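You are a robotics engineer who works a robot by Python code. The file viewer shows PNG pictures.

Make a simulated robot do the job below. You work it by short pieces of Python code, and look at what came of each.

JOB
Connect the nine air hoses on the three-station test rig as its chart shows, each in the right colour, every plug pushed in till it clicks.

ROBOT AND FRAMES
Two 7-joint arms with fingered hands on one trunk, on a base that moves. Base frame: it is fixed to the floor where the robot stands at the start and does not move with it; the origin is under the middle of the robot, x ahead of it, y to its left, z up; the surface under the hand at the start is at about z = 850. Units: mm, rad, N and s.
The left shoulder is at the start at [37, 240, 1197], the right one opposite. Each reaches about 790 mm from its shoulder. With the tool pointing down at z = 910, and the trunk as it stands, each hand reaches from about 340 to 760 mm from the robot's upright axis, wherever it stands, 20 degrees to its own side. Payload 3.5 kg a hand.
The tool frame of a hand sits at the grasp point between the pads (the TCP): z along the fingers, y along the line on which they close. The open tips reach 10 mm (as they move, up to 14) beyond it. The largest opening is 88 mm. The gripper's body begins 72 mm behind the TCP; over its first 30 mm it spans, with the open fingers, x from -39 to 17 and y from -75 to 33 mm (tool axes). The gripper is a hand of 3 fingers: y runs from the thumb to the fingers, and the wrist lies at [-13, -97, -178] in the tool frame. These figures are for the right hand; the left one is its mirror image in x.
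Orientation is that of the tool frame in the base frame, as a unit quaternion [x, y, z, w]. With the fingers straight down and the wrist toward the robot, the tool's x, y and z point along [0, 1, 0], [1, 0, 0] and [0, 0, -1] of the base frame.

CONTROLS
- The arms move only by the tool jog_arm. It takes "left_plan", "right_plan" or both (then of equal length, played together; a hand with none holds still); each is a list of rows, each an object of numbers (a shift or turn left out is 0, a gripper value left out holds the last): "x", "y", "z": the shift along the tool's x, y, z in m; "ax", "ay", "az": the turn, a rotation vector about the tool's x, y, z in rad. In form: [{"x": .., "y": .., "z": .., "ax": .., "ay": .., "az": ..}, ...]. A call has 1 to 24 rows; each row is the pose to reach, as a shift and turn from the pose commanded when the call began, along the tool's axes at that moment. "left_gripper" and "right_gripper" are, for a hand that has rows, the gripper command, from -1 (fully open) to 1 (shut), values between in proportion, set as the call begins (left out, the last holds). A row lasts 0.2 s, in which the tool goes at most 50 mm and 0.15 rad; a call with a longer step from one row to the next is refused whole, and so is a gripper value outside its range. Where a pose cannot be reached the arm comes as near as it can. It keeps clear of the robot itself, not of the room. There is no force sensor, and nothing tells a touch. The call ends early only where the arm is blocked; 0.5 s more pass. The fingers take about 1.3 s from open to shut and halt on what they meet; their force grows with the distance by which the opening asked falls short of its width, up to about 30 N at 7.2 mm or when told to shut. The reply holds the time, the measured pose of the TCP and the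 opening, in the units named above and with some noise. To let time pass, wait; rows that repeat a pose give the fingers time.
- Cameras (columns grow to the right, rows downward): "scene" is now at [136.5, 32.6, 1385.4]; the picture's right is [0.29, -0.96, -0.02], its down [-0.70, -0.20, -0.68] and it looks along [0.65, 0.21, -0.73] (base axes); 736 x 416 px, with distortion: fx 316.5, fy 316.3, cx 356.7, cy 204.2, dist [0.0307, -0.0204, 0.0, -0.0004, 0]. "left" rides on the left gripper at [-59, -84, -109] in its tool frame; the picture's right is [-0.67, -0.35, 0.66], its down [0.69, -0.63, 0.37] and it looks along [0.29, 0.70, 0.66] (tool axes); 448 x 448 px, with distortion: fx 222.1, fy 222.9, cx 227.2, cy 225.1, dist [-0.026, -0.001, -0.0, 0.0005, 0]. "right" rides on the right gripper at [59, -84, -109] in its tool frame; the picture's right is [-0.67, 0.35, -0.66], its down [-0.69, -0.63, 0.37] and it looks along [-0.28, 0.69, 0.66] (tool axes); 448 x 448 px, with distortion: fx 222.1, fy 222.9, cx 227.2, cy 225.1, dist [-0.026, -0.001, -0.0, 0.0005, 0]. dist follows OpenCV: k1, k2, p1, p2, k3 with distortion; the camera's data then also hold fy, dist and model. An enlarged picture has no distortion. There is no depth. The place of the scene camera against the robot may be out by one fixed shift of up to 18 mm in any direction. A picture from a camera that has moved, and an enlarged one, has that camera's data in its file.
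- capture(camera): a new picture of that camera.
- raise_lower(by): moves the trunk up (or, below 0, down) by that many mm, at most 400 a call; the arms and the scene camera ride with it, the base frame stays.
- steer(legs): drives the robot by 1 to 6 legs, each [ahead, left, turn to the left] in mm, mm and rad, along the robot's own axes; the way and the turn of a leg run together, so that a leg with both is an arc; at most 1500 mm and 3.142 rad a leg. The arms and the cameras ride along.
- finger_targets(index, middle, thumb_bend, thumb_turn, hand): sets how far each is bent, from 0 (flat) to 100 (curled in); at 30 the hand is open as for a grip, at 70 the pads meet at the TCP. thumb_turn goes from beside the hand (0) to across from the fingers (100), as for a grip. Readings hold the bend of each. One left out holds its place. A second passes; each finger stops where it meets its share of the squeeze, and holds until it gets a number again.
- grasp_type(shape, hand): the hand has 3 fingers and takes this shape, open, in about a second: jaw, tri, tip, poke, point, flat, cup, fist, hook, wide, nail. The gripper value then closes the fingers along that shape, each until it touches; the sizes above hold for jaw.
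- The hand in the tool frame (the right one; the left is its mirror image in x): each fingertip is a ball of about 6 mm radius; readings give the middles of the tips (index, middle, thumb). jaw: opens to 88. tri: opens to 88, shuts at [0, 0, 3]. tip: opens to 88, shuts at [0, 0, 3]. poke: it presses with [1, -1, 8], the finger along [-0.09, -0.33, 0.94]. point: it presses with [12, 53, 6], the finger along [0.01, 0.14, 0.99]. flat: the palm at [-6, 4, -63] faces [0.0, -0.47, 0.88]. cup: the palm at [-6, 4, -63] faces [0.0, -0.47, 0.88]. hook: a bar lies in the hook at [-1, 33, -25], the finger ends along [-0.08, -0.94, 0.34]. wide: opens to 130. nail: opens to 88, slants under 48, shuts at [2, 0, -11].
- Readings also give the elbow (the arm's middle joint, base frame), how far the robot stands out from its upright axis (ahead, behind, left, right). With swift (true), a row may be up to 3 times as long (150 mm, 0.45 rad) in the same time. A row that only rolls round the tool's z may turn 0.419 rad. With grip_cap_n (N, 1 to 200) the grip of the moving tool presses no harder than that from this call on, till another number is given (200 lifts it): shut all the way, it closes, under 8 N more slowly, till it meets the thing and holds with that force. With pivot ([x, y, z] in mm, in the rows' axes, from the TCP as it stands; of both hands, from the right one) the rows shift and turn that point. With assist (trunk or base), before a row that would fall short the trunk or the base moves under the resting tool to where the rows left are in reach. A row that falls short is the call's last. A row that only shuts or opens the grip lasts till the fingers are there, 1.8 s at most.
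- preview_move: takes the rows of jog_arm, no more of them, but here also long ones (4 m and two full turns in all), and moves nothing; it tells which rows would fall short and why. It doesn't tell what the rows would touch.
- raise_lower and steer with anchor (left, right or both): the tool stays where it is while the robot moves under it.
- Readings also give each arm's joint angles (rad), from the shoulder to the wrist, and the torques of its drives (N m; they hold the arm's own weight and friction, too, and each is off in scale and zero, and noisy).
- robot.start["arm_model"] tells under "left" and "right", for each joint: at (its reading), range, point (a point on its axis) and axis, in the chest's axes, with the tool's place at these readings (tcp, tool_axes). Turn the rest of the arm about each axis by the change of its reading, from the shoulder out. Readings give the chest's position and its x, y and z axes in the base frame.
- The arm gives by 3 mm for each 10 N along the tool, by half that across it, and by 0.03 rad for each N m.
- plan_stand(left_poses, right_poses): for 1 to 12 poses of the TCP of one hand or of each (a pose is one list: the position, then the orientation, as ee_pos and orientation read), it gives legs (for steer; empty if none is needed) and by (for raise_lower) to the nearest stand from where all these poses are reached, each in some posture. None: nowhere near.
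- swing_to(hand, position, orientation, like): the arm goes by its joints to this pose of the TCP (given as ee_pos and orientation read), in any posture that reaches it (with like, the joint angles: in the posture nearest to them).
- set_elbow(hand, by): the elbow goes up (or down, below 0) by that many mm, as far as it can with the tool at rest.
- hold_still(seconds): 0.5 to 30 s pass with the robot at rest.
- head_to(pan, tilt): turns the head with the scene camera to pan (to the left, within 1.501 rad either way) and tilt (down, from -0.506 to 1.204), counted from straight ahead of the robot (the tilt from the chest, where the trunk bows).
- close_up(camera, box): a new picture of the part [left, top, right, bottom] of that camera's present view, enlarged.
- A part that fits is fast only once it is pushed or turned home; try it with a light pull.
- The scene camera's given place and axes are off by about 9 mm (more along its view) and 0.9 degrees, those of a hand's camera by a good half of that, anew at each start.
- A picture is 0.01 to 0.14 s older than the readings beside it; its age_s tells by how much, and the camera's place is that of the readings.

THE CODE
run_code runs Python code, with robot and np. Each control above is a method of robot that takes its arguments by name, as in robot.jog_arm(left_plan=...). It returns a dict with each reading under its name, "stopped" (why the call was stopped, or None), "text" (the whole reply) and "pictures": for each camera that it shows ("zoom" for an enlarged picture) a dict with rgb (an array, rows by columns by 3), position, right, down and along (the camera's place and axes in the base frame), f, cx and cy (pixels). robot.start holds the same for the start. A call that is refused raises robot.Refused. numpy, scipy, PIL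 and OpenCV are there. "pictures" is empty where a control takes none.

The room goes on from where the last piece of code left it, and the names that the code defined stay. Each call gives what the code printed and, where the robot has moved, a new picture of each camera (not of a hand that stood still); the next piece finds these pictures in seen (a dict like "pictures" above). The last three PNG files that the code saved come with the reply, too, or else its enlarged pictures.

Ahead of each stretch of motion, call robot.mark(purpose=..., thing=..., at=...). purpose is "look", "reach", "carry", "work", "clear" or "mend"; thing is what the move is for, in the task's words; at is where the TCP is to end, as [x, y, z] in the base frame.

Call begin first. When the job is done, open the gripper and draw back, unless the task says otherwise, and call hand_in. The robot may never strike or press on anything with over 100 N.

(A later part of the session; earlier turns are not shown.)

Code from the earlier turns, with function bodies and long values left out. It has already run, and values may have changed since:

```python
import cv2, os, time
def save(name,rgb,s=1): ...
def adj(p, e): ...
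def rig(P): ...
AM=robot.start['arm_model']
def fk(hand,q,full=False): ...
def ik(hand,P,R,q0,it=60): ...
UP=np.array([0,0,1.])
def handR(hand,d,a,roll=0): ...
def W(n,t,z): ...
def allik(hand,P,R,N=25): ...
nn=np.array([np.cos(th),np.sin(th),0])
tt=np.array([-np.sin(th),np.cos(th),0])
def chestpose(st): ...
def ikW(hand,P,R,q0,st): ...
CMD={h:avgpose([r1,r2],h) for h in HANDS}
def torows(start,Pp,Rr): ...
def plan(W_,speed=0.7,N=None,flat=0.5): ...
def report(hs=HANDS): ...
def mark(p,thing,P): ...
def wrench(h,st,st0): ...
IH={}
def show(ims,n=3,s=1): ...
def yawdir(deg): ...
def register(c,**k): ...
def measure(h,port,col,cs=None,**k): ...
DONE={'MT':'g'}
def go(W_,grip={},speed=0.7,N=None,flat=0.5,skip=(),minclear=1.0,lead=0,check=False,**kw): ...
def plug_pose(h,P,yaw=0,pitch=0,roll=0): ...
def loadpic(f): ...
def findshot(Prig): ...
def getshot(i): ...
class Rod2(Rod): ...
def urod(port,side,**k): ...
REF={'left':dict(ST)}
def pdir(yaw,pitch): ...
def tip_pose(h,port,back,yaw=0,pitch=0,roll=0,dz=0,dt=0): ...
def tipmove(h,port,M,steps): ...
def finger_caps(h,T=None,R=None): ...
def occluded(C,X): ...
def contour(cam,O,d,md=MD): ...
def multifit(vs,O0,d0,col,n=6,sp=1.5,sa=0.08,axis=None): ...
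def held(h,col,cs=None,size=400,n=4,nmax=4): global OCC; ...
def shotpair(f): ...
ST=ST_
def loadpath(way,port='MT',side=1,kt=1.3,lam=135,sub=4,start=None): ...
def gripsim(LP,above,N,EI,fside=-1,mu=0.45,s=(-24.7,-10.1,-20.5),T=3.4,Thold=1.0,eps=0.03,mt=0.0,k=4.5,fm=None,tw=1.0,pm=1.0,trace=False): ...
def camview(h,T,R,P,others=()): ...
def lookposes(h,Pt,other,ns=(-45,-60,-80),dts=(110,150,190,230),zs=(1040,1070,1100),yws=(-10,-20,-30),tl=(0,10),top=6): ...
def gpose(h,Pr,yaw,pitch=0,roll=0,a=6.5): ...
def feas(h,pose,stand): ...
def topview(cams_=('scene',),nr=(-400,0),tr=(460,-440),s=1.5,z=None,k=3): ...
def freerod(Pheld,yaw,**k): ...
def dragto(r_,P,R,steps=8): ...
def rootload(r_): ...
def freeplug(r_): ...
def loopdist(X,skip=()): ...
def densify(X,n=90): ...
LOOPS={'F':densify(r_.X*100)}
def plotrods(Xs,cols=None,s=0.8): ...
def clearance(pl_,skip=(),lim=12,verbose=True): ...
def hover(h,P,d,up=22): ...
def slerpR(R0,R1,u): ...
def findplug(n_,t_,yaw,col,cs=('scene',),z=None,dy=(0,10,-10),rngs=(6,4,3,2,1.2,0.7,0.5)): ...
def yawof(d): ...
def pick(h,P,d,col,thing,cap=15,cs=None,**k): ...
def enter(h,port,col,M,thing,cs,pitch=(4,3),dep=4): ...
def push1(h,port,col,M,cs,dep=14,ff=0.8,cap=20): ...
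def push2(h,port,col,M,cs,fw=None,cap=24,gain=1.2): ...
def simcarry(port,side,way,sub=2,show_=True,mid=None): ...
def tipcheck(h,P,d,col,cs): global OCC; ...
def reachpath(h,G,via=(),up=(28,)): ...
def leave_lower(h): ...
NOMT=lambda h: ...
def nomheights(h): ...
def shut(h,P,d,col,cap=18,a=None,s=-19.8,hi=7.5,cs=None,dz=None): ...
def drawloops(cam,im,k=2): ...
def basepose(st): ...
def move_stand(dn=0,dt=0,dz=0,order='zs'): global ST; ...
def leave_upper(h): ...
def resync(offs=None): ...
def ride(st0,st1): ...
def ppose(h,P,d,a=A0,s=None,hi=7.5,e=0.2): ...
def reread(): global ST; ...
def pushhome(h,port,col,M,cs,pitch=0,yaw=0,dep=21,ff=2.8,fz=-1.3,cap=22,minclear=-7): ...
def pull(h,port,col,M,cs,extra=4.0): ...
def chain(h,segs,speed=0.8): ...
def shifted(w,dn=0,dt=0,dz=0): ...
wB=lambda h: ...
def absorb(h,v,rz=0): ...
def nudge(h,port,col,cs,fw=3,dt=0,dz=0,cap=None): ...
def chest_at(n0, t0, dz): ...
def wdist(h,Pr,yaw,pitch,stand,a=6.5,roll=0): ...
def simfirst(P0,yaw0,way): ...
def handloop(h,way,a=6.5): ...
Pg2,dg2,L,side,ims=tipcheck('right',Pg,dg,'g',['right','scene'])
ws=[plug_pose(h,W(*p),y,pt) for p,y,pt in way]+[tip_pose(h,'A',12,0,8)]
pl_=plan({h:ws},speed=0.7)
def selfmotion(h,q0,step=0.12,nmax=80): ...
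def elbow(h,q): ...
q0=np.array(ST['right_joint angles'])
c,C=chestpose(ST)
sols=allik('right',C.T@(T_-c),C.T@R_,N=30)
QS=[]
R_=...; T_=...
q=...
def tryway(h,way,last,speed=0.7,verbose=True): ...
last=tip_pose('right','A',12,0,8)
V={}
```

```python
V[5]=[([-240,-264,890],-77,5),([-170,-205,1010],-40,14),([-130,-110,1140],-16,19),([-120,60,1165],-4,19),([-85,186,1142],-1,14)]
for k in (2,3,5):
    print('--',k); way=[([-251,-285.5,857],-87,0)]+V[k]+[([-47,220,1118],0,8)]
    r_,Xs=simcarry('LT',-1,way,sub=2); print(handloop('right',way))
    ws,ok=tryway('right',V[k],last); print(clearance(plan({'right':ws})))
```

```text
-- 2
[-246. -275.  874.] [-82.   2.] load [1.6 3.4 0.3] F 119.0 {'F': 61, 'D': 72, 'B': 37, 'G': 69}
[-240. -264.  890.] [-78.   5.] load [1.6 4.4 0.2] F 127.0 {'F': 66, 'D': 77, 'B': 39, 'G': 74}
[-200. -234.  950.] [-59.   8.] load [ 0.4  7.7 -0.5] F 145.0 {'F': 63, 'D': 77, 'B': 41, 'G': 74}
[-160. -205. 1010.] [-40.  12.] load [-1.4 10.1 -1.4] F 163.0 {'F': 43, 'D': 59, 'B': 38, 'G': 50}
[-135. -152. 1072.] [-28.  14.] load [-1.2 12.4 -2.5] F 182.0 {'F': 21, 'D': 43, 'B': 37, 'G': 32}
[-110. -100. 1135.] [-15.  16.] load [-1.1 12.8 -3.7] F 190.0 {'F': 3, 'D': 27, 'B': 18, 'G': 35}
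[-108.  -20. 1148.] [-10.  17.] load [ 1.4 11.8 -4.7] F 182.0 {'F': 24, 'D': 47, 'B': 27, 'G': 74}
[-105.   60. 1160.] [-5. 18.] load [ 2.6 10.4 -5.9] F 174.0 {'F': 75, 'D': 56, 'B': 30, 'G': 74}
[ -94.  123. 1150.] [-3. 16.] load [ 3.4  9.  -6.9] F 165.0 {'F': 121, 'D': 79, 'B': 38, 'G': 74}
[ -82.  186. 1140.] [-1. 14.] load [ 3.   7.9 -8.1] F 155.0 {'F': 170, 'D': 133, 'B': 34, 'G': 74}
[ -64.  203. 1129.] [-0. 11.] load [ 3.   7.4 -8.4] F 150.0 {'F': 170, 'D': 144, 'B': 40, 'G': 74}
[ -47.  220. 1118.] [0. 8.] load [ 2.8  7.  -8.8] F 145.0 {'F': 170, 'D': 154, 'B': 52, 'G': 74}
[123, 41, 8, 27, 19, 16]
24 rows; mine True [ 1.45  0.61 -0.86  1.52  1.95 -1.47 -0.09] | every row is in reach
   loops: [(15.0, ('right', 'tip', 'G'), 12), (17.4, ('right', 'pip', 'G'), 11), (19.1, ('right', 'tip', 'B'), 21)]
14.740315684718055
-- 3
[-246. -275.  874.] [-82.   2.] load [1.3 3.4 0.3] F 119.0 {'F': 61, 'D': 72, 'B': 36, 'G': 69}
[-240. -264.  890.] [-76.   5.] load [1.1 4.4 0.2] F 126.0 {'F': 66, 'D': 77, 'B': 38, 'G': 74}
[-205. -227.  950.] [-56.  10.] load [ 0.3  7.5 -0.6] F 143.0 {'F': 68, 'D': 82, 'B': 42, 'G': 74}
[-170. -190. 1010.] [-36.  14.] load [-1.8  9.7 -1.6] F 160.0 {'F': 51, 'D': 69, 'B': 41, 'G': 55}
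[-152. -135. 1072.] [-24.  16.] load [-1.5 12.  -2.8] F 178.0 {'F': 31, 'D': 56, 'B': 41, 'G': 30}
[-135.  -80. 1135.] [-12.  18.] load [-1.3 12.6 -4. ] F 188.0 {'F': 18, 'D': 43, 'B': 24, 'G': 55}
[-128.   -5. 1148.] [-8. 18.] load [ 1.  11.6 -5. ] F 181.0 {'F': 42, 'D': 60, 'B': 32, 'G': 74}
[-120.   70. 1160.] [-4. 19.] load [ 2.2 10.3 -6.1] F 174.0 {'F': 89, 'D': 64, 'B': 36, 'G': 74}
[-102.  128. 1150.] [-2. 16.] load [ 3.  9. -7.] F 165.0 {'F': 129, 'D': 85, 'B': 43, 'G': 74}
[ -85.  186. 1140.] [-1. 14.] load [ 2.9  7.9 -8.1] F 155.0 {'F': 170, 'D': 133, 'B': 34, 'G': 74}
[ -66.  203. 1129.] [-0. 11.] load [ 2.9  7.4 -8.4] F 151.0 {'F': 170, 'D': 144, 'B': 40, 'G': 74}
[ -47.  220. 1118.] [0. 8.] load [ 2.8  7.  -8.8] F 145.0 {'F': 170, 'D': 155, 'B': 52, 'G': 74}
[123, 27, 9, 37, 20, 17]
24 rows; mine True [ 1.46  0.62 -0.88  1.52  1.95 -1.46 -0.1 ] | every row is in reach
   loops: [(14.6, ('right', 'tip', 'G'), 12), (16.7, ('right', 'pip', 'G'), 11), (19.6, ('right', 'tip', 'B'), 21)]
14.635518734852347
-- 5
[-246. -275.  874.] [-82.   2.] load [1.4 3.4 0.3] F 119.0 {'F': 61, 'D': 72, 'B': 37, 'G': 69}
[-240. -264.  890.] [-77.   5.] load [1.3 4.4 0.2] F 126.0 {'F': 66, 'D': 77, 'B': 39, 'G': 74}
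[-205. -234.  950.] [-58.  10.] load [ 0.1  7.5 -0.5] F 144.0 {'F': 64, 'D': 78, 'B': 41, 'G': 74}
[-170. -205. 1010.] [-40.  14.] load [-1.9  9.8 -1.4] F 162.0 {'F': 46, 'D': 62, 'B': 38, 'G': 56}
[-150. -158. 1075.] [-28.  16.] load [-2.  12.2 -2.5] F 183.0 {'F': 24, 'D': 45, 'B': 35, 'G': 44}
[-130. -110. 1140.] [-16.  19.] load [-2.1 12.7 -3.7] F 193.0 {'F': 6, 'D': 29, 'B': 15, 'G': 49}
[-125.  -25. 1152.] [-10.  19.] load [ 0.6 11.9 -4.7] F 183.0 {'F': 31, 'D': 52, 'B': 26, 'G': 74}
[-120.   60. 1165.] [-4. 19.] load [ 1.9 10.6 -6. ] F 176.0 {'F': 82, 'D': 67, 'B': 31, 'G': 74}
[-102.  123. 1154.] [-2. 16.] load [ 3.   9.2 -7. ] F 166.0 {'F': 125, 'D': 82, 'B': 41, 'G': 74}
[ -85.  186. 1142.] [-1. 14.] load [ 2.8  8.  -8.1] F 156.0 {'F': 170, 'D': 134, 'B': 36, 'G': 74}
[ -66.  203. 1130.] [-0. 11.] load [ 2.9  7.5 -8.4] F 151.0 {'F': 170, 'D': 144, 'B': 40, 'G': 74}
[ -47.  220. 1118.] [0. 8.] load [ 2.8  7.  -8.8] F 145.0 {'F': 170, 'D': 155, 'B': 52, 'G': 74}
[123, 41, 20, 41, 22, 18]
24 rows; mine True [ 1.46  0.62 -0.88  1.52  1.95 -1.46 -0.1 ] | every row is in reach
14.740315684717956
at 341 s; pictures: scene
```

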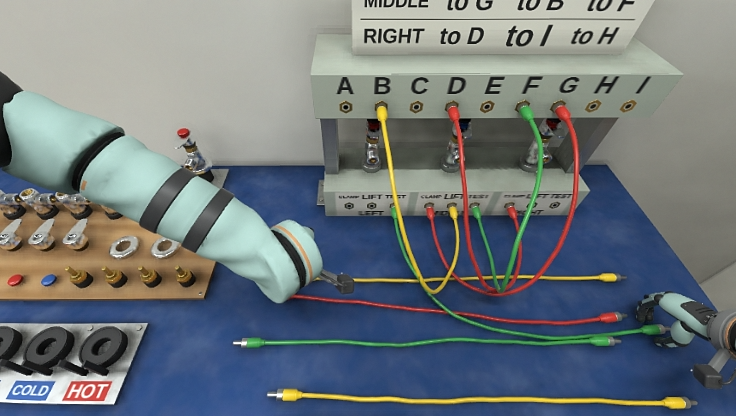

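```python
V[6]=[([-240,-264,890],-77,5),([-178,-198,1010],-37,16),([-138,-90,1138],-10,22),([-120,65,1162],-3,21),([-85,186,1141],-1,15)]
V[7]=[([-240,-264,890],-77,5),([-178,-198,1010],-35,17),([-138,-90,1138],-6,24),([-120,65,1162],0,22),([-85,186,1141],0,15)]
for k in (6,7):
    print('--',k); way=[([-251,-285.5,857],-87,0)]+V[k]+[([-47,220,1118],0,8)]
    r_,Xs=simcarry('LT',-1,way,sub=2); print(handloop('right',way))
    ws,ok=tryway('right',V[k],last); print(clearance(plan({'right':ws})))
    q=np.array(ST['right_joint angles'])
    for T_,R_ in zip(*plan({'right':ws})['right']):
        q,ok=ikW('right',T_,R_,q,ST); print(q[:3].round(2),end=' ')
```

```text
-- 6
[-246. -275.  874.] [-82.   2.] load [1.4 3.4 0.3] F 119.0 {'F': 61, 'D': 72, 'B': 37, 'G': 69}
[-240. -264.  890.] [-77.   5.] load [1.3 4.4 0.2] F 126.0 {'F': 66, 'D': 77, 'B': 39, 'G': 74}
[-209. -231.  950.] [-57.  10.] load [-0.1  7.3 -0.6] F 142.0 {'F': 67, 'D': 81, 'B': 41, 'G': 74}
[-178. -198. 1010.] [-37.  16.] load [-2.4  9.4 -1.6] F 161.0 {'F': 51, 'D': 67, 'B': 40, 'G': 62}
[-158. -144. 1074.] [-24.  19.] load [-2.2 11.8 -2.7] F 180.0 {'F': 31, 'D': 53, 'B': 39, 'G': 40}
[-138.  -90. 1138.] [-10.  22.] load [-1.9 12.2 -4. ] F 190.0 {'F': 13, 'D': 37, 'B': 21, 'G': 56}
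[-129.  -12. 1150.] [-6. 22.] load [ 0.8 11.2 -4.9] F 182.0 {'F': 34, 'D': 56, 'B': 30, 'G': 74}
[-120.   65. 1162.] [-3. 21.] load [ 2.3 10.  -6. ] F 175.0 {'F': 81, 'D': 66, 'B': 34, 'G': 74}
[-102.  126. 1152.] [-2. 18.] load [ 3.2  8.8 -7. ] F 165.0 {'F': 124, 'D': 84, 'B': 42, 'G': 74}
[ -85.  186. 1141.] [-1. 15.] load [ 3.   7.7 -8.1] F 155.0 {'F': 170, 'D': 134, 'B': 35, 'G': 74}
[ -66.  203. 1130.] [-0. 12.] load [ 3.   7.3 -8.4] F 151.0 {'F': 170, 'D': 144, 'B': 40, 'G': 74}
[ -47.  220. 1118.] [0. 8.] load [ 2.8  7.  -8.8] F 145.0 {'F': 170, 'D': 154, 'B': 52, 'G': 74}
[123, 36, 15, 41, 21, 17]
24 rows; mine True [ 1.48  0.64 -0.93  1.52  1.97 -1.41 -0.11] | every row is in reach
14.740315684718055
[-1.04  2.31 -0.04] [-0.98  2.33 -0.08] [-0.9   2.35 -0.14] [-0.8   2.37 -0.2 ] [-0.69  2.39 -0.26] [-0.57  2.39 -0.31] [-0.45  2.37 -0.34] [-0.28  2.3  -0.38] [ 0.18  2.12 -0.61] [ 0.44  2.09 -0.73] [ 0.56  2.07 -0.72] [ 0.63  2.03 -0.64] [ 0.68  1.93 -0.51] [ 0.78  1.72 -0.43] [ 0.96  1.56 -0.49] [ 1.11  1.42 -0.58] [ 1.23  1.29 -0.66] [ 1.32  1.15 -0.74] [ 1.39  1.01 -0.81] [ 1.44  0.89 -0.87] [ 1.46  0.79 -0.9 ] [ 1.48  0.72 -0.92] [ 1.48  0.67 -0.92] [ 1.48  0.64 -0.93] -- 7
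[-246. -275.  874.] [-82.   2.] load [1.4 3.4 0.3] F 119.0 {'F': 61, 'D': 72, 'B': 37, 'G': 69}
[-240. -264.  890.] [-77.   5.] load [1.3 4.4 0.2] F 126.0 {'F': 66, 'D': 77, 'B': 39, 'G': 74}
[-209. -231.  950.] [-56.  11.] load [-0.4  7.2 -0.6] F 142.0 {'F': 67, 'D': 81, 'B': 41, 'G': 74}
[-178. -198. 1010.] [-35.  17.] load [-2.9  9.3 -1.6] F 160.0 {'F': 51, 'D': 67, 'B': 39, 'G': 63}
[-158. -144. 1074.] [-20.  20.] load [-2.7 11.6 -2.8] F 180.0 {'F': 31, 'D': 52, 'B': 38, 'G': 40}
[-138.  -90. 1138.] [-6. 24.] load [-2.3 12.  -4.1] F 191.0 {'F': 11, 'D': 35, 'B': 21, 'G': 57}
[-129.  -12. 1150.] [-3. 23.] load [ 0.6 11.  -4.9] F 183.0 {'F': 30, 'D': 53, 'B': 30, 'G': 74}
[-120.   65. 1162.] [ 0. 22.] load [ 2.1  9.8 -6.1] F 175.0 {'F': 76, 'D': 66, 'B': 34, 'G': 74}
[-102.  126. 1152.] [ 0. 18.] load [ 3.1  8.6 -6.9] F 166.0 {'F': 120, 'D': 85, 'B': 41, 'G': 74}
[ -85.  186. 1141.] [ 0. 15.] load [ 2.9  7.7 -8.1] F 155.0 {'F': 170, 'D': 134, 'B': 35, 'G': 74}
[ -66.  203. 1130.] [ 0. 12.] load [ 3.   7.3 -8.4] F 151.0 {'F': 170, 'D': 143, 'B': 40, 'G': 74}
[ -47.  220. 1118.] [0. 8.] load [ 2.8  7.  -8.8] F 145.0 {'F': 170, 'D': 154, 'B': 52, 'G': 74}
[123, 36, 16, 42, 21, 17]
24 rows; mine True [ 1.51  0.66 -0.98  1.52  1.99 -1.36 -0.13] | every row is in reach
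14.740315684718055
[-1.04  2.31 -0.04] [-0.98  2.33 -0.08] [-0.9   2.35 -0.14] [-0.8   2.37 -0.2 ] [-0.69  2.39 -0.26] [-0.57  2.39 -0.31] [-0.44  2.37 -0.34] [-0.27  2.3  -0.38] [ 0.22  2.11 -0.66] [ 0.48  2.08 -0.79] [ 0.61  2.07 -0.8 ] [ 0.69  2.04 -0.75] [ 0.75  1.97 -0.64] [ 0.82  1.8  -0.53] [ 0.96  1.63 -0.54] [ 1.11  1.48 -0.62] [ 1.24  1.33 -0.7 ] [ 1.34  1.19 -0.78] [ 1.42  1.05 -0.86] [ 1.47  0.92 -0.91] [ 1.5   0.82 -0.95] [ 1.51  0.74 -0.97] [ 1.51  0.69 -0.97] [ 1.51  0.66 -0.98]
at 341 s; pictures: scene
```

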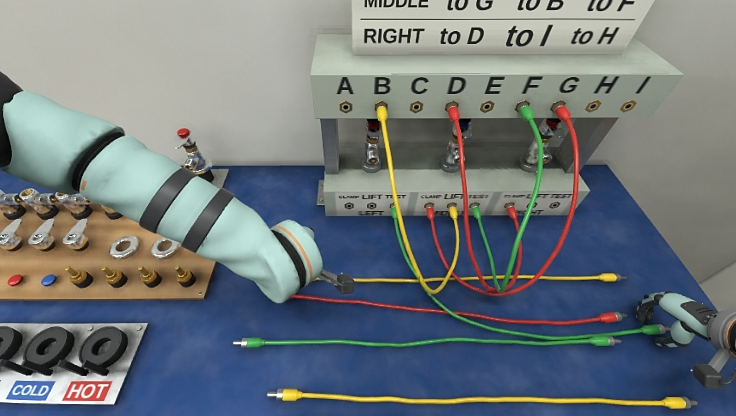

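```python
r=shut('right',Pg2,dg2,'g',cap=23,s=-19,cs=['right','scene'])
print(type(r),len(r) if hasattr(r,'__len__') else None)
try: show(r[-1],2)
except Exception as e: print(e)
```

```text
correct along -0.0 side 0.0 dz 0.0
right at [-247.5 -286.5  862. ] off [2.2 0.6 1. ] [ 0.6 -0.2  0.3] w 10.3 q [-1.06  2.28 -0.01  2.01  2.32  0.55 -0.62] elbow [-422. -288. 1319.]
   fit 100.6 of 128; next other pose [(31.0, array([ 5. ,  2.1, -8.7]))]
right holds at [-250.82 -285.51  856.24] yaw -87.3 pitch 0.9 inl {'right': 45, 'scene': 69} w 10.3
   in tool [ 1.5 -2.2  4.4] [-0.99 -0.01  0.1 ] | s [-24.2  -8.9 -19.5] side [ 11.9  13.1 -12.7] above [0.1 3.  2.1] e=1.6 heights [ 7.2 10.4  9.2]
   tips [[4.7, 9.8, 3.9], [-10.8, 10.8, 2.6], [0.1, -14.9, 2.4]] [ 8.6 11.  10.6]
<class 'tuple'> 3
at 342 s; pictures: scene, right, v145.png
```

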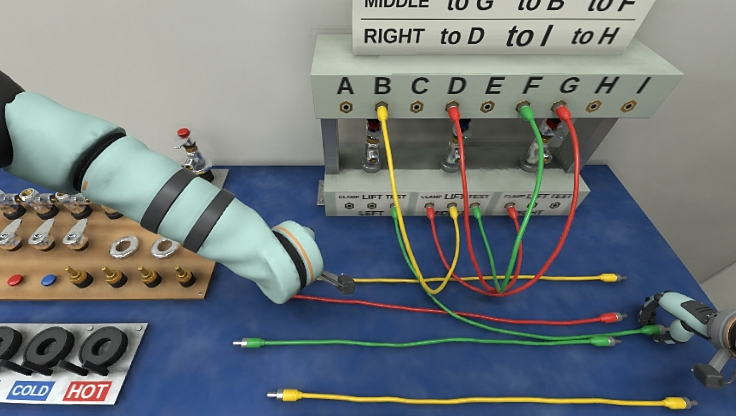

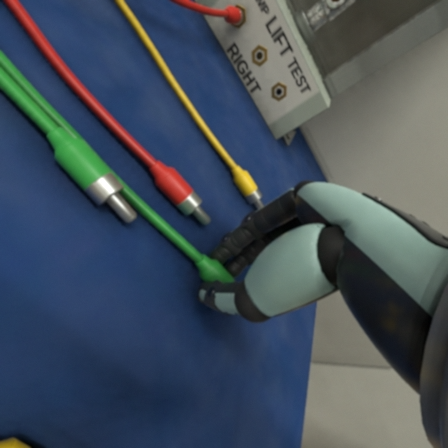

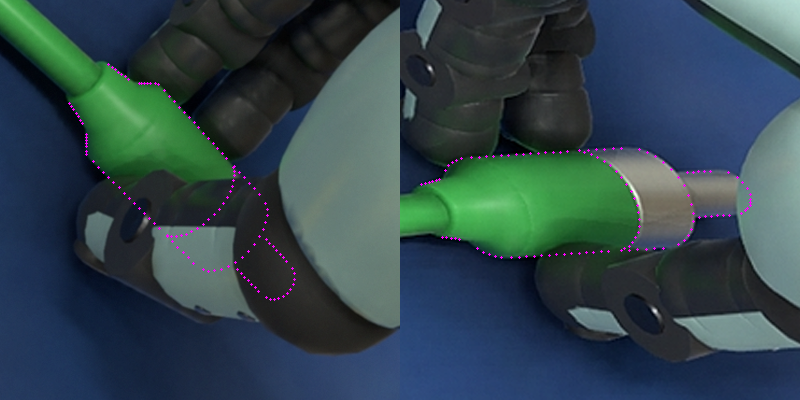

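```python
h='right'
mark('carry','green hose plug to port A',last[0])
IH[h]=(np.array([1.6,-1.5,4.2]),np.array([-0.994,0,0.105]))
go({h:[plug_pose(h,W(-249,-282,866),-86,1.5),plug_pose(h,W(-240,-264,890),-77,5)]},N=4,lead=1,minclear=-5)
O,d,ims=held(h,'g',['right','scene'],n=6); print(np.array(ST['right_fingertips']))
show(ims,2)
```

```text
right at [-239.1 -266.4  893.5] off [-0.7 -2.  -0.9] [0.1 0.2 0.7] w 7.1 q [-0.84  2.33 -0.17  2.1   2.28  0.52 -0.71] elbow [-423. -275. 1348.]
   fit 95.4 of 110; next other pose [(51.3, array([-6.3, -0.5,  7.1]))]
right holds at [-240.41 -264.33  888.45] yaw -72.8 pitch 1.9 inl {'right': 35, 'scene': 72} w 7.1
   in tool [ 1.8 -1.6  4.3] [-0.99  0.06  0.15] | s [-24.4  -9.5 -19.9] side [ 10.   10.1 -11. ] above [-0.4  3.1  2.2] e=1.6 heights [38.7 42.7 41.8]
[[  6.1   8.1   4.1]
 [ -9.1   9.2   2.9]
 [ -0.1 -12.5   2.2]]
at 344 s; pictures: scene, right, v146.png
```

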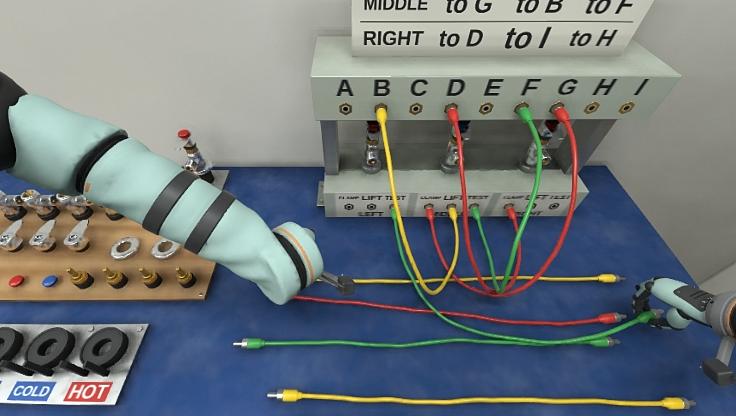

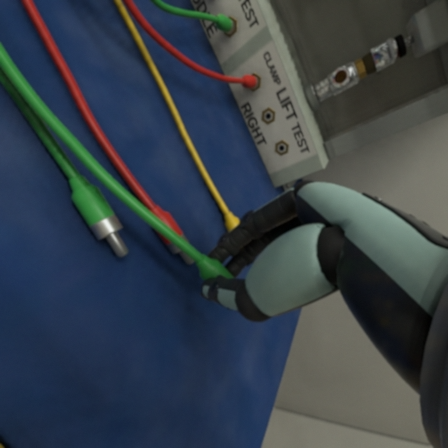

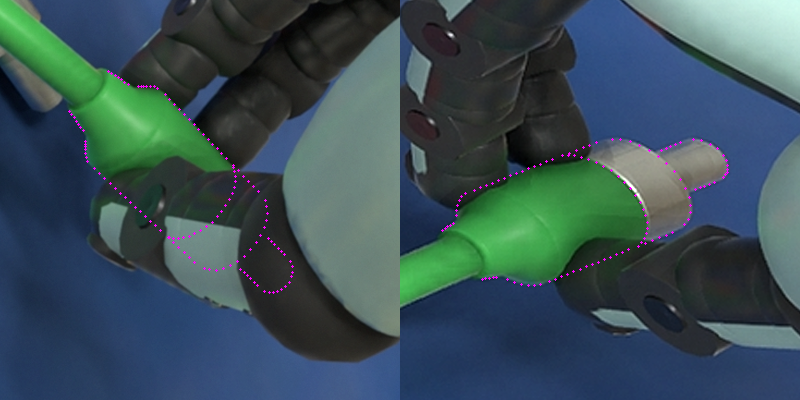

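```python
IH[h]=(np.array([1.8,-1.5,4.3]),np.array([-0.99,0.03,0.135])/np.linalg.norm([-0.99,0.03,0.135]))
last=tip_pose('right','A',12,0,8)
way=[([-178,-198,1010],-36,15.5),([-138,-90,1138],-9,21.5),([-120,65,1162],-2,20.5),([-85,186,1141],-1,15)]
ws,ok=tryway(h,way,last)
assert ok
mark('carry','green hose plug to port A',last[0])
go({h:ws},speed=0.7,flat=0.6)
M=measure(h,'A','g',['right','scene'],n=8); show(M['ims'],2)
```

```text
24 rows; mine True [ 1.48  0.65 -0.94  1.55  1.92 -1.38 -0.07] | every row is in reach
right at [ -52.   224.1 1122.7] off [-5.4  2.6  2.1] [0.1 0.  0.5] w 7.1 q [ 1.49  0.68 -0.96  1.59  1.93 -1.35 -0.07] elbow [-223. -119. 1225.]
   fit 59.1 of 91; next other pose [(33.9, array([-1.9, -3.6,  9.4]))]
right holds at [ -52.63  223.07 1116.62] yaw -0.1 pitch 3.5 inl {'right': 25, 'scene': 41} w 7.1
   in tool [ 1.8 -1.8  5. ] [-0.98  0.02  0.21] | s [-25.  -10.7 -22. ] side [ 10.    9.8 -10.3] above [0.  5.1 2.6] e=2.2 heights [267.3 273.2 270.1]
   A tip [-17.2    3.04  -2.11] collar [-31.87   3.06  -3.  ] | tcp off [-5.66  3.34  1.39]
at 349 s; pictures: scene, right, v147.png
```

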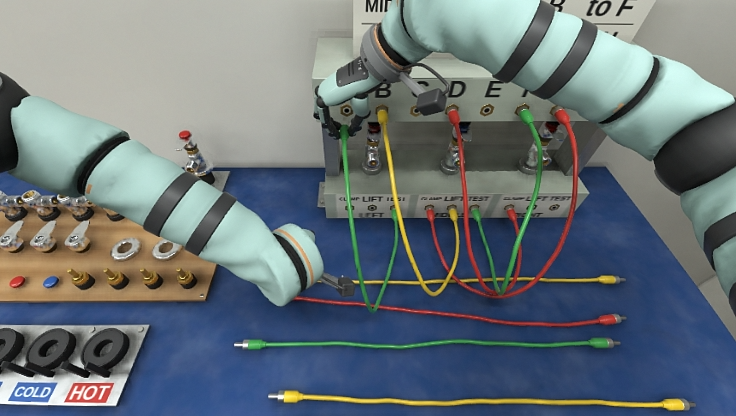

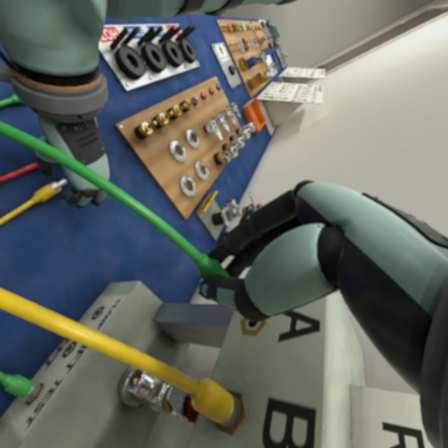

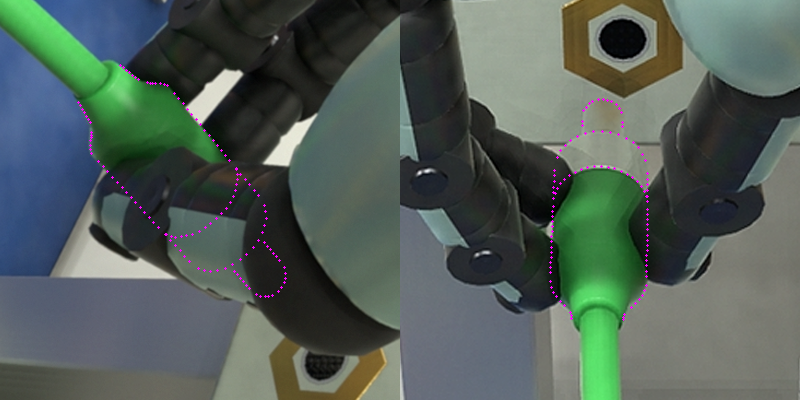

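```python
cs=['right','scene']
mark('work','green hose plug into port A',tipmove(h,'A',M,[(15,0,0)])[0][0]); REF[h]=dict(ST)
go({h:tipmove(h,'A',M,[(-4,0,3)])},N=3,skip=('A',))
M=measure(h,'A','g',cs,n=6); print(wrench(h,ST,REF[h])); show(M['ims'],2)
```

```text
clearance: [(11.6, ('right', 'thumbip', 'plugB'), 3)]
   loops: [(19.6, ('right', 'thumbip', 'B'), 3)]
right at [ -38.4  218.7 1125.1] off [-5.1  0.4  2.1] [0.1 0.1 0.3] w 7.1 q [ 1.5   0.66 -0.95  1.52  1.96 -1.36 -0.12] elbow [-221. -117. 1224.]
   fit 59.1 of 89; next other pose [(34.9, array([-0.9,  0.1,  5.8]))]
right holds at [ -39.38  218.14 1118.72] yaw -2.5 pitch 3.2 inl {'right': 27, 'scene': 38} w 7.1
   in tool [ 1.9 -1.8  5.1] [-0.98 -0.02  0.21] | s [-25.3 -11.  -20.9] side [ 9.8 10.3 -9.8] above [0.1 5.1 3.3] e=2.6 heights [269.6 275.3 272.7]
   A tip [-3.97 -3.4  -0.18] collar [-18.63  -2.75  -1.  ] | tcp off [-5.49  1.54  1.23]
(array([-0.5 , -1.02, -1.01]), array([ 0.27, -0.1 ,  0.02]))
at 350 s; pictures: scene, right, v148.png
```

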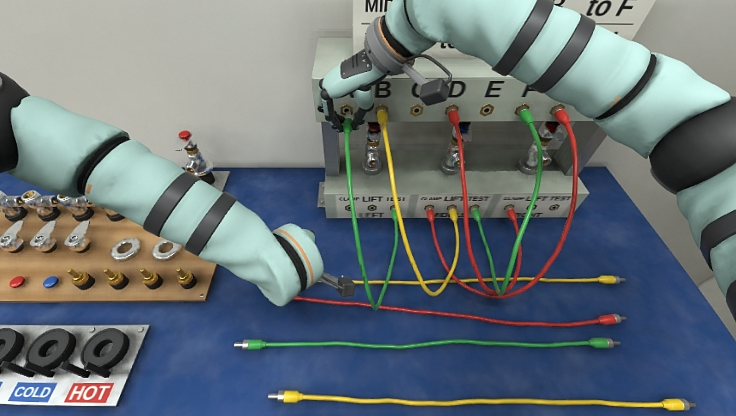

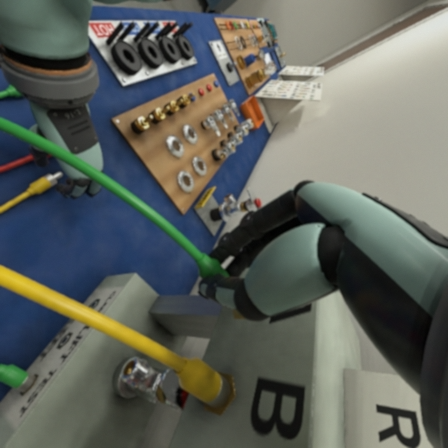

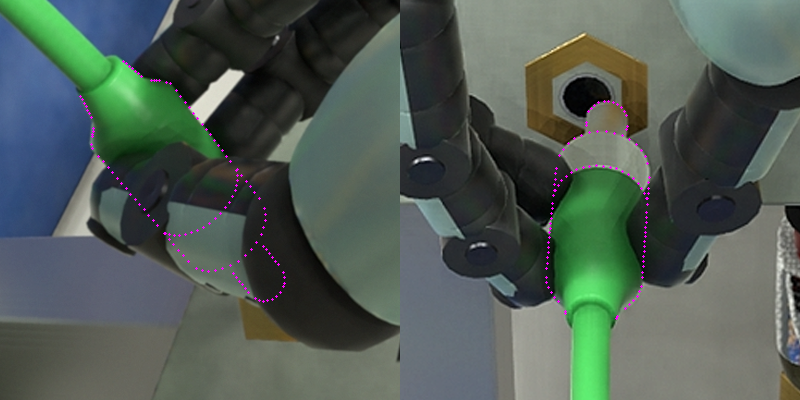

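```python
w=tipmove(h,'A',M,[(-3,-1,3.2),(4.5,-1,2.5)])
w[0]=(w[0][0]-tt*0.3,w[0][1]); w[1]=(w[1][0]+tt*0.1,w[1][1])
go({h:w},N=4,flat=0.5,skip=('A',))
M=measure(h,'A','g',cs,n=6); print(wrench(h,ST,REF[h])); show(M['ims'],2)
```

```text
clearance: [(9.9, ('right', 'tip', 'beam'), 4)]
right at [ -30.1  223.9 1125. ] off [-5.2  3.   1.4] [0.1 0.  0.5] w 7.1 q [ 1.51  0.63 -0.94  1.44  2.01 -1.39 -0.19] elbow [-218. -105. 1222.]
   fit 45.9 of 74; next other pose [(42.4, array([ 0.2,  0.2, -1.8]))]
right holds at [ -31.32  221.55 1119.98] yaw -2.8 pitch 2.0 inl {'right': 29, 'scene': 21} w 7.1
   in tool [ 2.1 -1.9  5. ] [-0.97 -0.06  0.22] | s [-25.5 -10.9 -20.5] side [ 9.8  9.2 -9.7] above [-0.1  5.3  3.2] e=2.5 heights [270.8 276.7 273.9]
   A tip [ 4.11 -0.18  0.34] collar [-10.56   0.54  -0.17] | tcp off [-5.67  2.47  1.78]
(array([-3.17, -3.08, -1.11]), array([ 0.49, -0.31, -0.08]))
at 351 s; pictures: scene, right, v149.png
```

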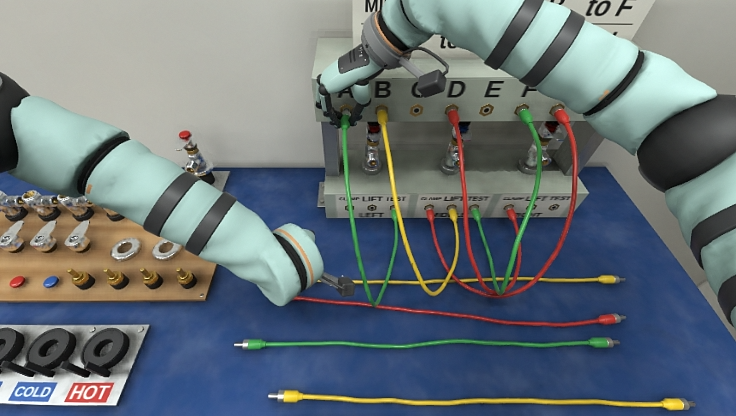

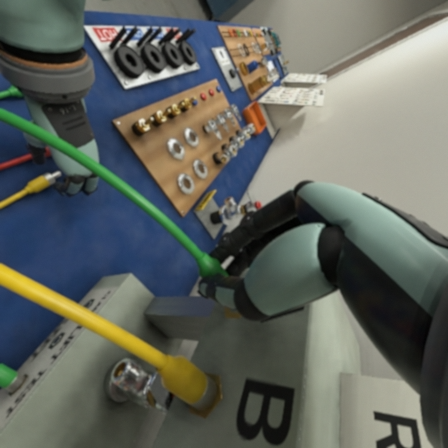

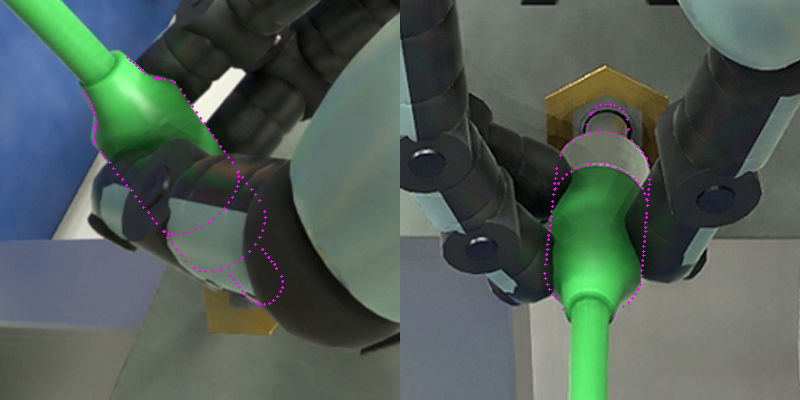

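```python
M=pushhome(h,'A','g',M,cs,pitch=0,yaw=0,dep=22,ff=1.6,fz=-0.8,cap=23,minclear=-8); show(M['ims'],2)
```

```text
clearance: [(-6.0, ('right', 'tip', 'beam'), 6), (-1.2, ('right', 'pip', 'beam'), 6), (1.2, ('right', 'thumbip', 'beam'), 6), (1.8, ('right', 'thumbbase', 'beam'), 6), (8.9, ('right', 'palm', 'beam'), 6), (11.3, ('right', 'thumbip', 'plugB'), 6)]
   loops: [(19.3, ('right', 'thumbip', 'B'), 6)]
right at [ -16.8  222.1 1127. ] off [-9.9  4.3  3.4] [0.3 0.5 0.9] w 7.1 q [ 1.52  0.57 -0.92  1.27  2.12 -1.47 -0.32] elbow [-219.  -88. 1224.]
   fit 56.0 of 83; next other pose [(42.0, array([-0.5, -4.3,  4.2]))]
right holds at [ -20.54  220.25 1121.22] yaw -0.8 pitch 0.3 inl {'right': 38, 'scene': 28} w 7.1
   in tool [ 4.3 -1.4  4.7] [-0.98 -0.08  0.21] | s [-22.2  -9.1 -19.7] side [ 10.4   8.7 -10.5] above [0.5 4.9 3. ] e=2.5 heights [272.9 277.3 274.9]
   A tip [14.95 -0.22  0.51] collar [ 0.25 -0.02  0.44] | tcp off [-10.49   4.     3.15]
   force [-13.9  -0.5  -0. ] [ 0.31 -0.08 -0.04]
at 353 s; pictures: scene, right, v150.png
```

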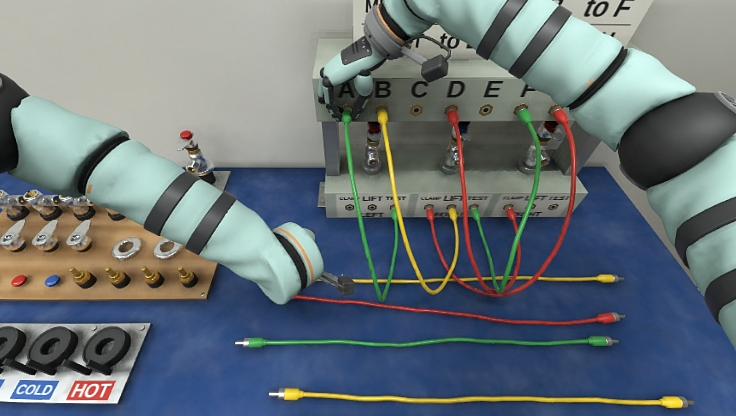

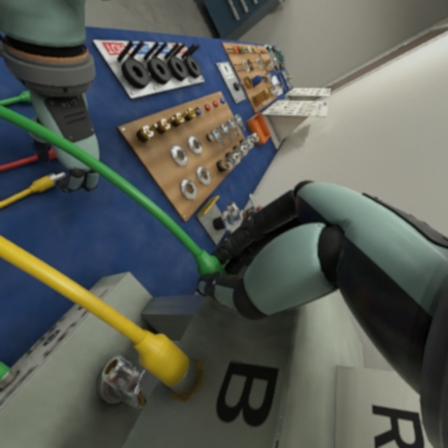

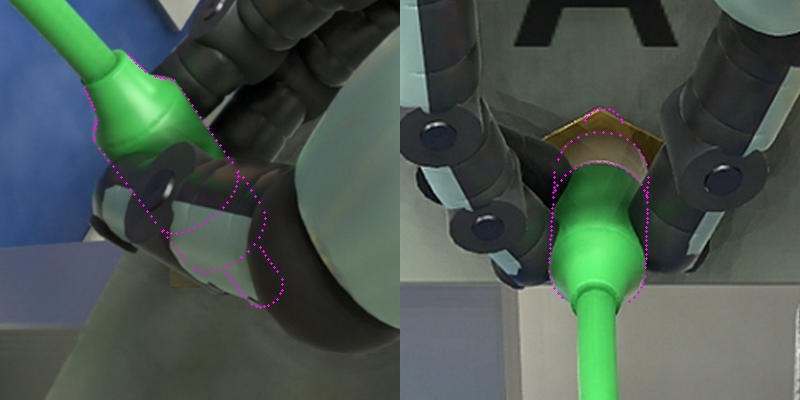

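```python
report(); print(rig(basepose(ST)[0]),rig(np.array(ST['chest position'])))
T0,R0=CMD[h]
mark('work','green hose plug in port A (light pull)',T0-nn*16)
go({h:[(T0-nn*11.5+tt*1.0+UP*0.5,R0)]},N=2,flat=0.5,minclear=-9,skip=('A',))
M=measure(h,'A','g',cs,n=4); print(wrench(h,ST,REF[h])); show(M['ims'],2)
```

```text
left at [-154.8  297.   906.5] off [-2.   1.   0.6] [-0.  -0.4 -0.1] w 22.3 q [ 1.68  0.7  -1.94  2.15  1.17 -1.58  2.52] elbow [-221.  520. 1254.]
right at [ -16.8  222.1 1127. ] off [-9.9  4.3  3.4] [0.3 0.5 0.9] w 7.1 q [ 1.52  0.57 -0.92  1.27  2.12 -1.47 -0.32] elbow [-219.  -88. 1224.]
[-567.7   201.61    0.  ] [-573.28  203.64 1211.6 ]
   clearance: [(-1.5, ('right', 'tip', 'beam'), 1), (4.5, ('right', 'pip', 'beam'), 1), (7.0, ('right', 'thumbip', 'beam'), 1), (7.3, ('right', 'thumbbase', 'beam'), 1), (11.9, ('right', 'thumbip', 'plugB'), 1)]
   loops: [(19.8, ('right', 'thumbip', 'B'), 1)]
right at [ -21.2  219.5 1125.5] off [-2.7  0.7  1.4] [0.2 0.1 0.5] w 7.0 q [ 1.51  0.6  -0.92  1.35  2.09 -1.45 -0.27] elbow [-214.  -98. 1224.]
   fit 48.2 of 78; next other pose [(40.1, array([-0.2,  1. , -1.3]))]
right holds at [ -20.01  219.56 1119.93] yaw 0.5 pitch 2.2 inl {'right': 27, 'scene': 28} w 7.0
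   in tool [ 0.4 -1.4  5.2] [-0.98 -0.05  0.18] | s [-24.9 -13.2 -20.4] side [ 9.3 10.3 -9.8] above [-0.4  4.8  3.3] e=2.4 heights [270.4 276.1 274. ]
   A tip [15.47 -0.15  0.39] collar [ 0.78 -0.26 -0.16] | tcp off [-2.3   2.04  1.01]
(array([ 7.62, -0.33,  2.47]), array([0.13, 0.09, 0.07]))
at 354 s; pictures: scene, v151.png
```

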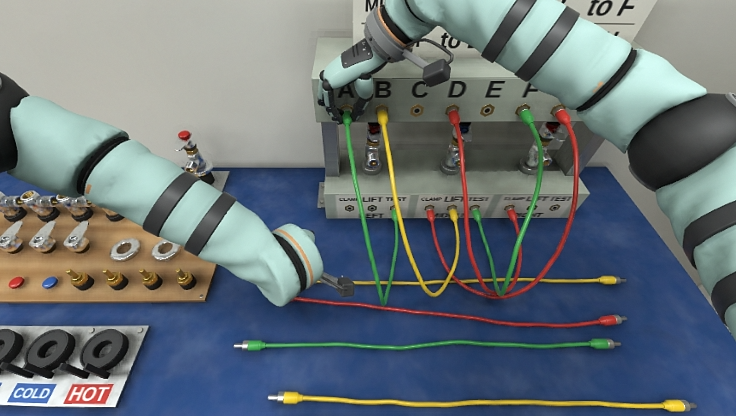

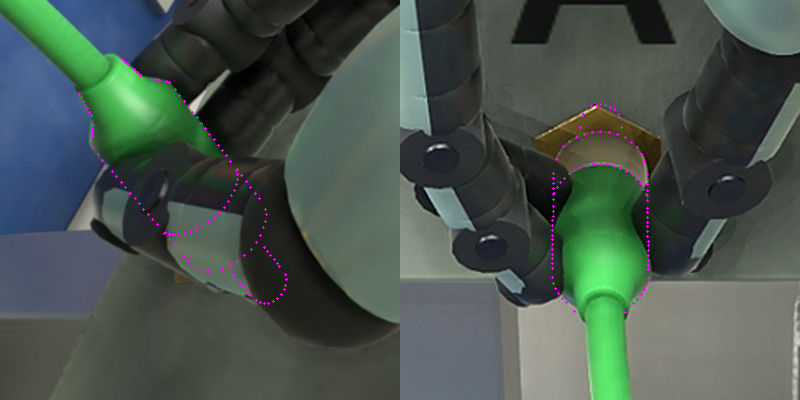

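```python
DONE['A']='g'
rA,Xs=simcarry('LT',-1,[([-251,-285.5,857],-87,0)]+V[6]+[([-47,220,1118],0,8),([-20.6,220,1120.9],0,0)],sub=1)
LOOPS['A']=densify(rA.X*100)
Py,dy_,ims=findplug(-153,294,90,'y',('left',))
Pr3,dr3,ims2=findplug(-184,331,90,'r',('left',))
e=register('scene',nmax=6,verbose=False); full=adj(seen['scene'],e)
im=cv2.resize(seen['scene']['rgb'],None,fx=2,fy=2); drawloops(full,im); save('scene.png',im)
show(ims+ims2+[cv2.resize(seen['left']['rgb'],(400,400))],3)
```

```text
[-240. -264.  890.] [-77.   5.] load [1.3 4.4 0.2] F 126.0 {'F': 66, 'D': 77, 'B': 39, 'G': 74}
[-178. -198. 1010.] [-37.  16.] load [-2.5  9.4 -1.6] F 161.0 {'F': 51, 'D': 67, 'B': 40, 'G': 62}
[-138.  -90. 1138.] [-10.  22.] load [-1.9 12.2 -4. ] F 190.0 {'F': 13, 'D': 37, 'B': 21, 'G': 56}
[-120.   65. 1162.] [-3. 21.] load [ 2.3 10.  -6. ] F 175.0 {'F': 81, 'D': 66, 'B': 34, 'G': 74}
[ -85.  186. 1141.] [-1. 15.] load [ 2.9  7.7 -8.1] F 155.0 {'F': 170, 'D': 134, 'B': 35, 'G': 74}
[ -47.  220. 1118.] [0. 8.] load [ 2.8  7.  -8.8] F 145.0 {'F': 170, 'D': 154, 'B': 52, 'G': 74}
[ -21.  220. 1121.] [0. 0.] load [ 2.6  8.3 -8.9] F 182.0 {'F': 170, 'D': 145, 'B': 46, 'G': 74}
plug at [-153.94  294.35  857.06] yaw 90.9 pitch 1.0 inl [116] / 121
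plug at [-187.26  330.76  856.87] yaw 86.3 pitch 0.9 inl [111] / 115
at 354 s; pictures: scene.png, v152.png
```

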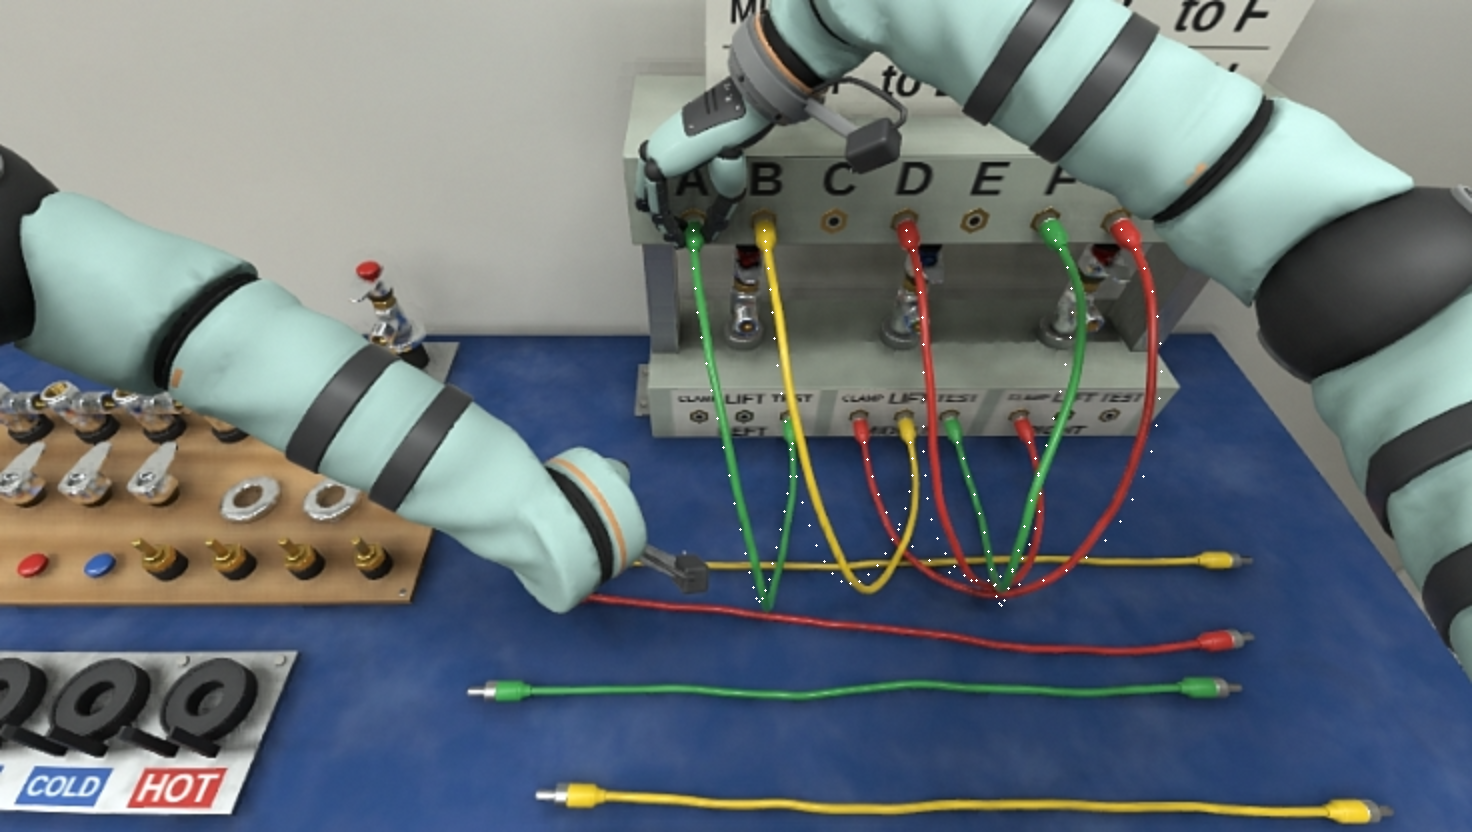

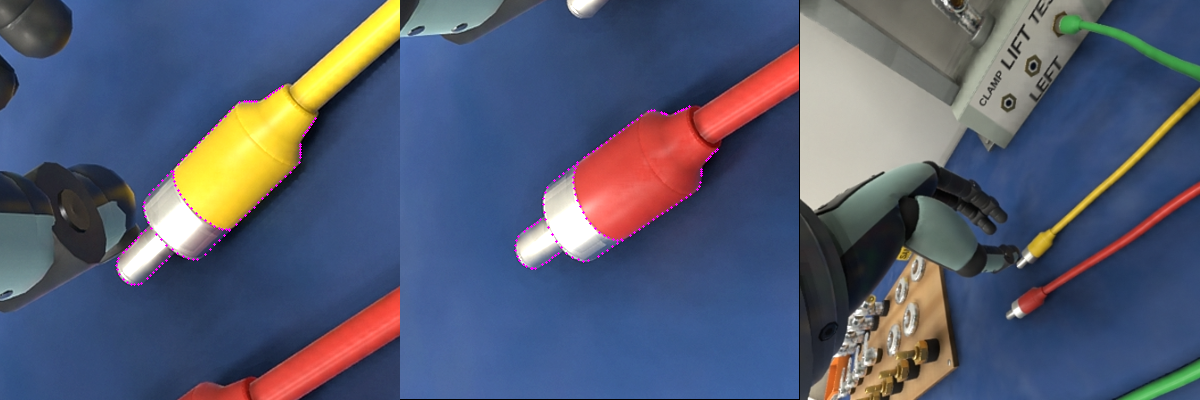

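```python
Py=(Py+W(-153.5,294.66,856.5))/2; dy_=yawdir(90.5)
wayLL=[([-153,287,870],85,1.5,0),([-135,238,888],56,3,5),([-95,192,893],23,4,10),([-49,171,885],2,3,13)]
fr,Xs=simfirst(rig(Py),90.5,wayLL)
save('rod.png',plotrods(Xs),1.2)
GL_=ppose('left',Py,dy_,a=np.radians(5.5),s=-19)
T0,R0=CMD['right']
wr=leave_upper('right')+[(W(-85,170,1180),handR('right',yawdir(-3),np.radians(12))),(W(-120,0,1195),handR('right',yawdir(-10),np.radians(12))),(W(-125,-170,1150),handR('right',yawdir(-25),np.radians(10))),(W(-115,-225,1040),handR('right',yawdir(-40),np.radians(8)))]
wl=[(GL_[0]+UP*20,GL_[1]),GL_]
pl_=plan({'left':wl,'right':wr},speed=0.85)
print(len(pl_['left'][0]),clearance(pl_,('A',)))
print(robot.preview_move(**{h+'_plan':torows(CMD[h],*pl_[h]) for h in pl_})['text'][:200])
```

```text
[-153, 287, 870] [1.2 3.1 0. ] (array([-149., -269.,  855.]), -90) {'F': 17, 'D': 19, 'B': 28, 'G': 18, 'A': 20}
[-135, 238, 888] [3.2 4.3 0. ] (array([-145., -301.,  855.]), -90) {'F': 18, 'D': 19, 'B': 35, 'G': 21, 'A': 9}
[-95, 192, 893] [6.7 3.7 0. ] (array([-141., -311.,  855.]), -86) {'F': 23, 'D': 24, 'B': 37, 'G': 27, 'A': 3}
[-49, 171, 885] [12.4  1.9 -0. ] (array([-141., -308.,  855.]), -79) {'F': 23, 'D': 25, 'B': 31, 'G': 24, 'A': 4}
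   clearance: [(6.5, ('right', 'tip', 'beam'), 1)]
18 6.471923378227565
every row is in reach
left fingertips at the last pose, as now bent (base frame): [[379.0, 462.0, 858.0], [373.0, 476.0, 859.0], [346.0, 451.0, 859.0]]
right fingertips at the last pose, as now bent (
at 354 s; pictures: scene, rod.png
```

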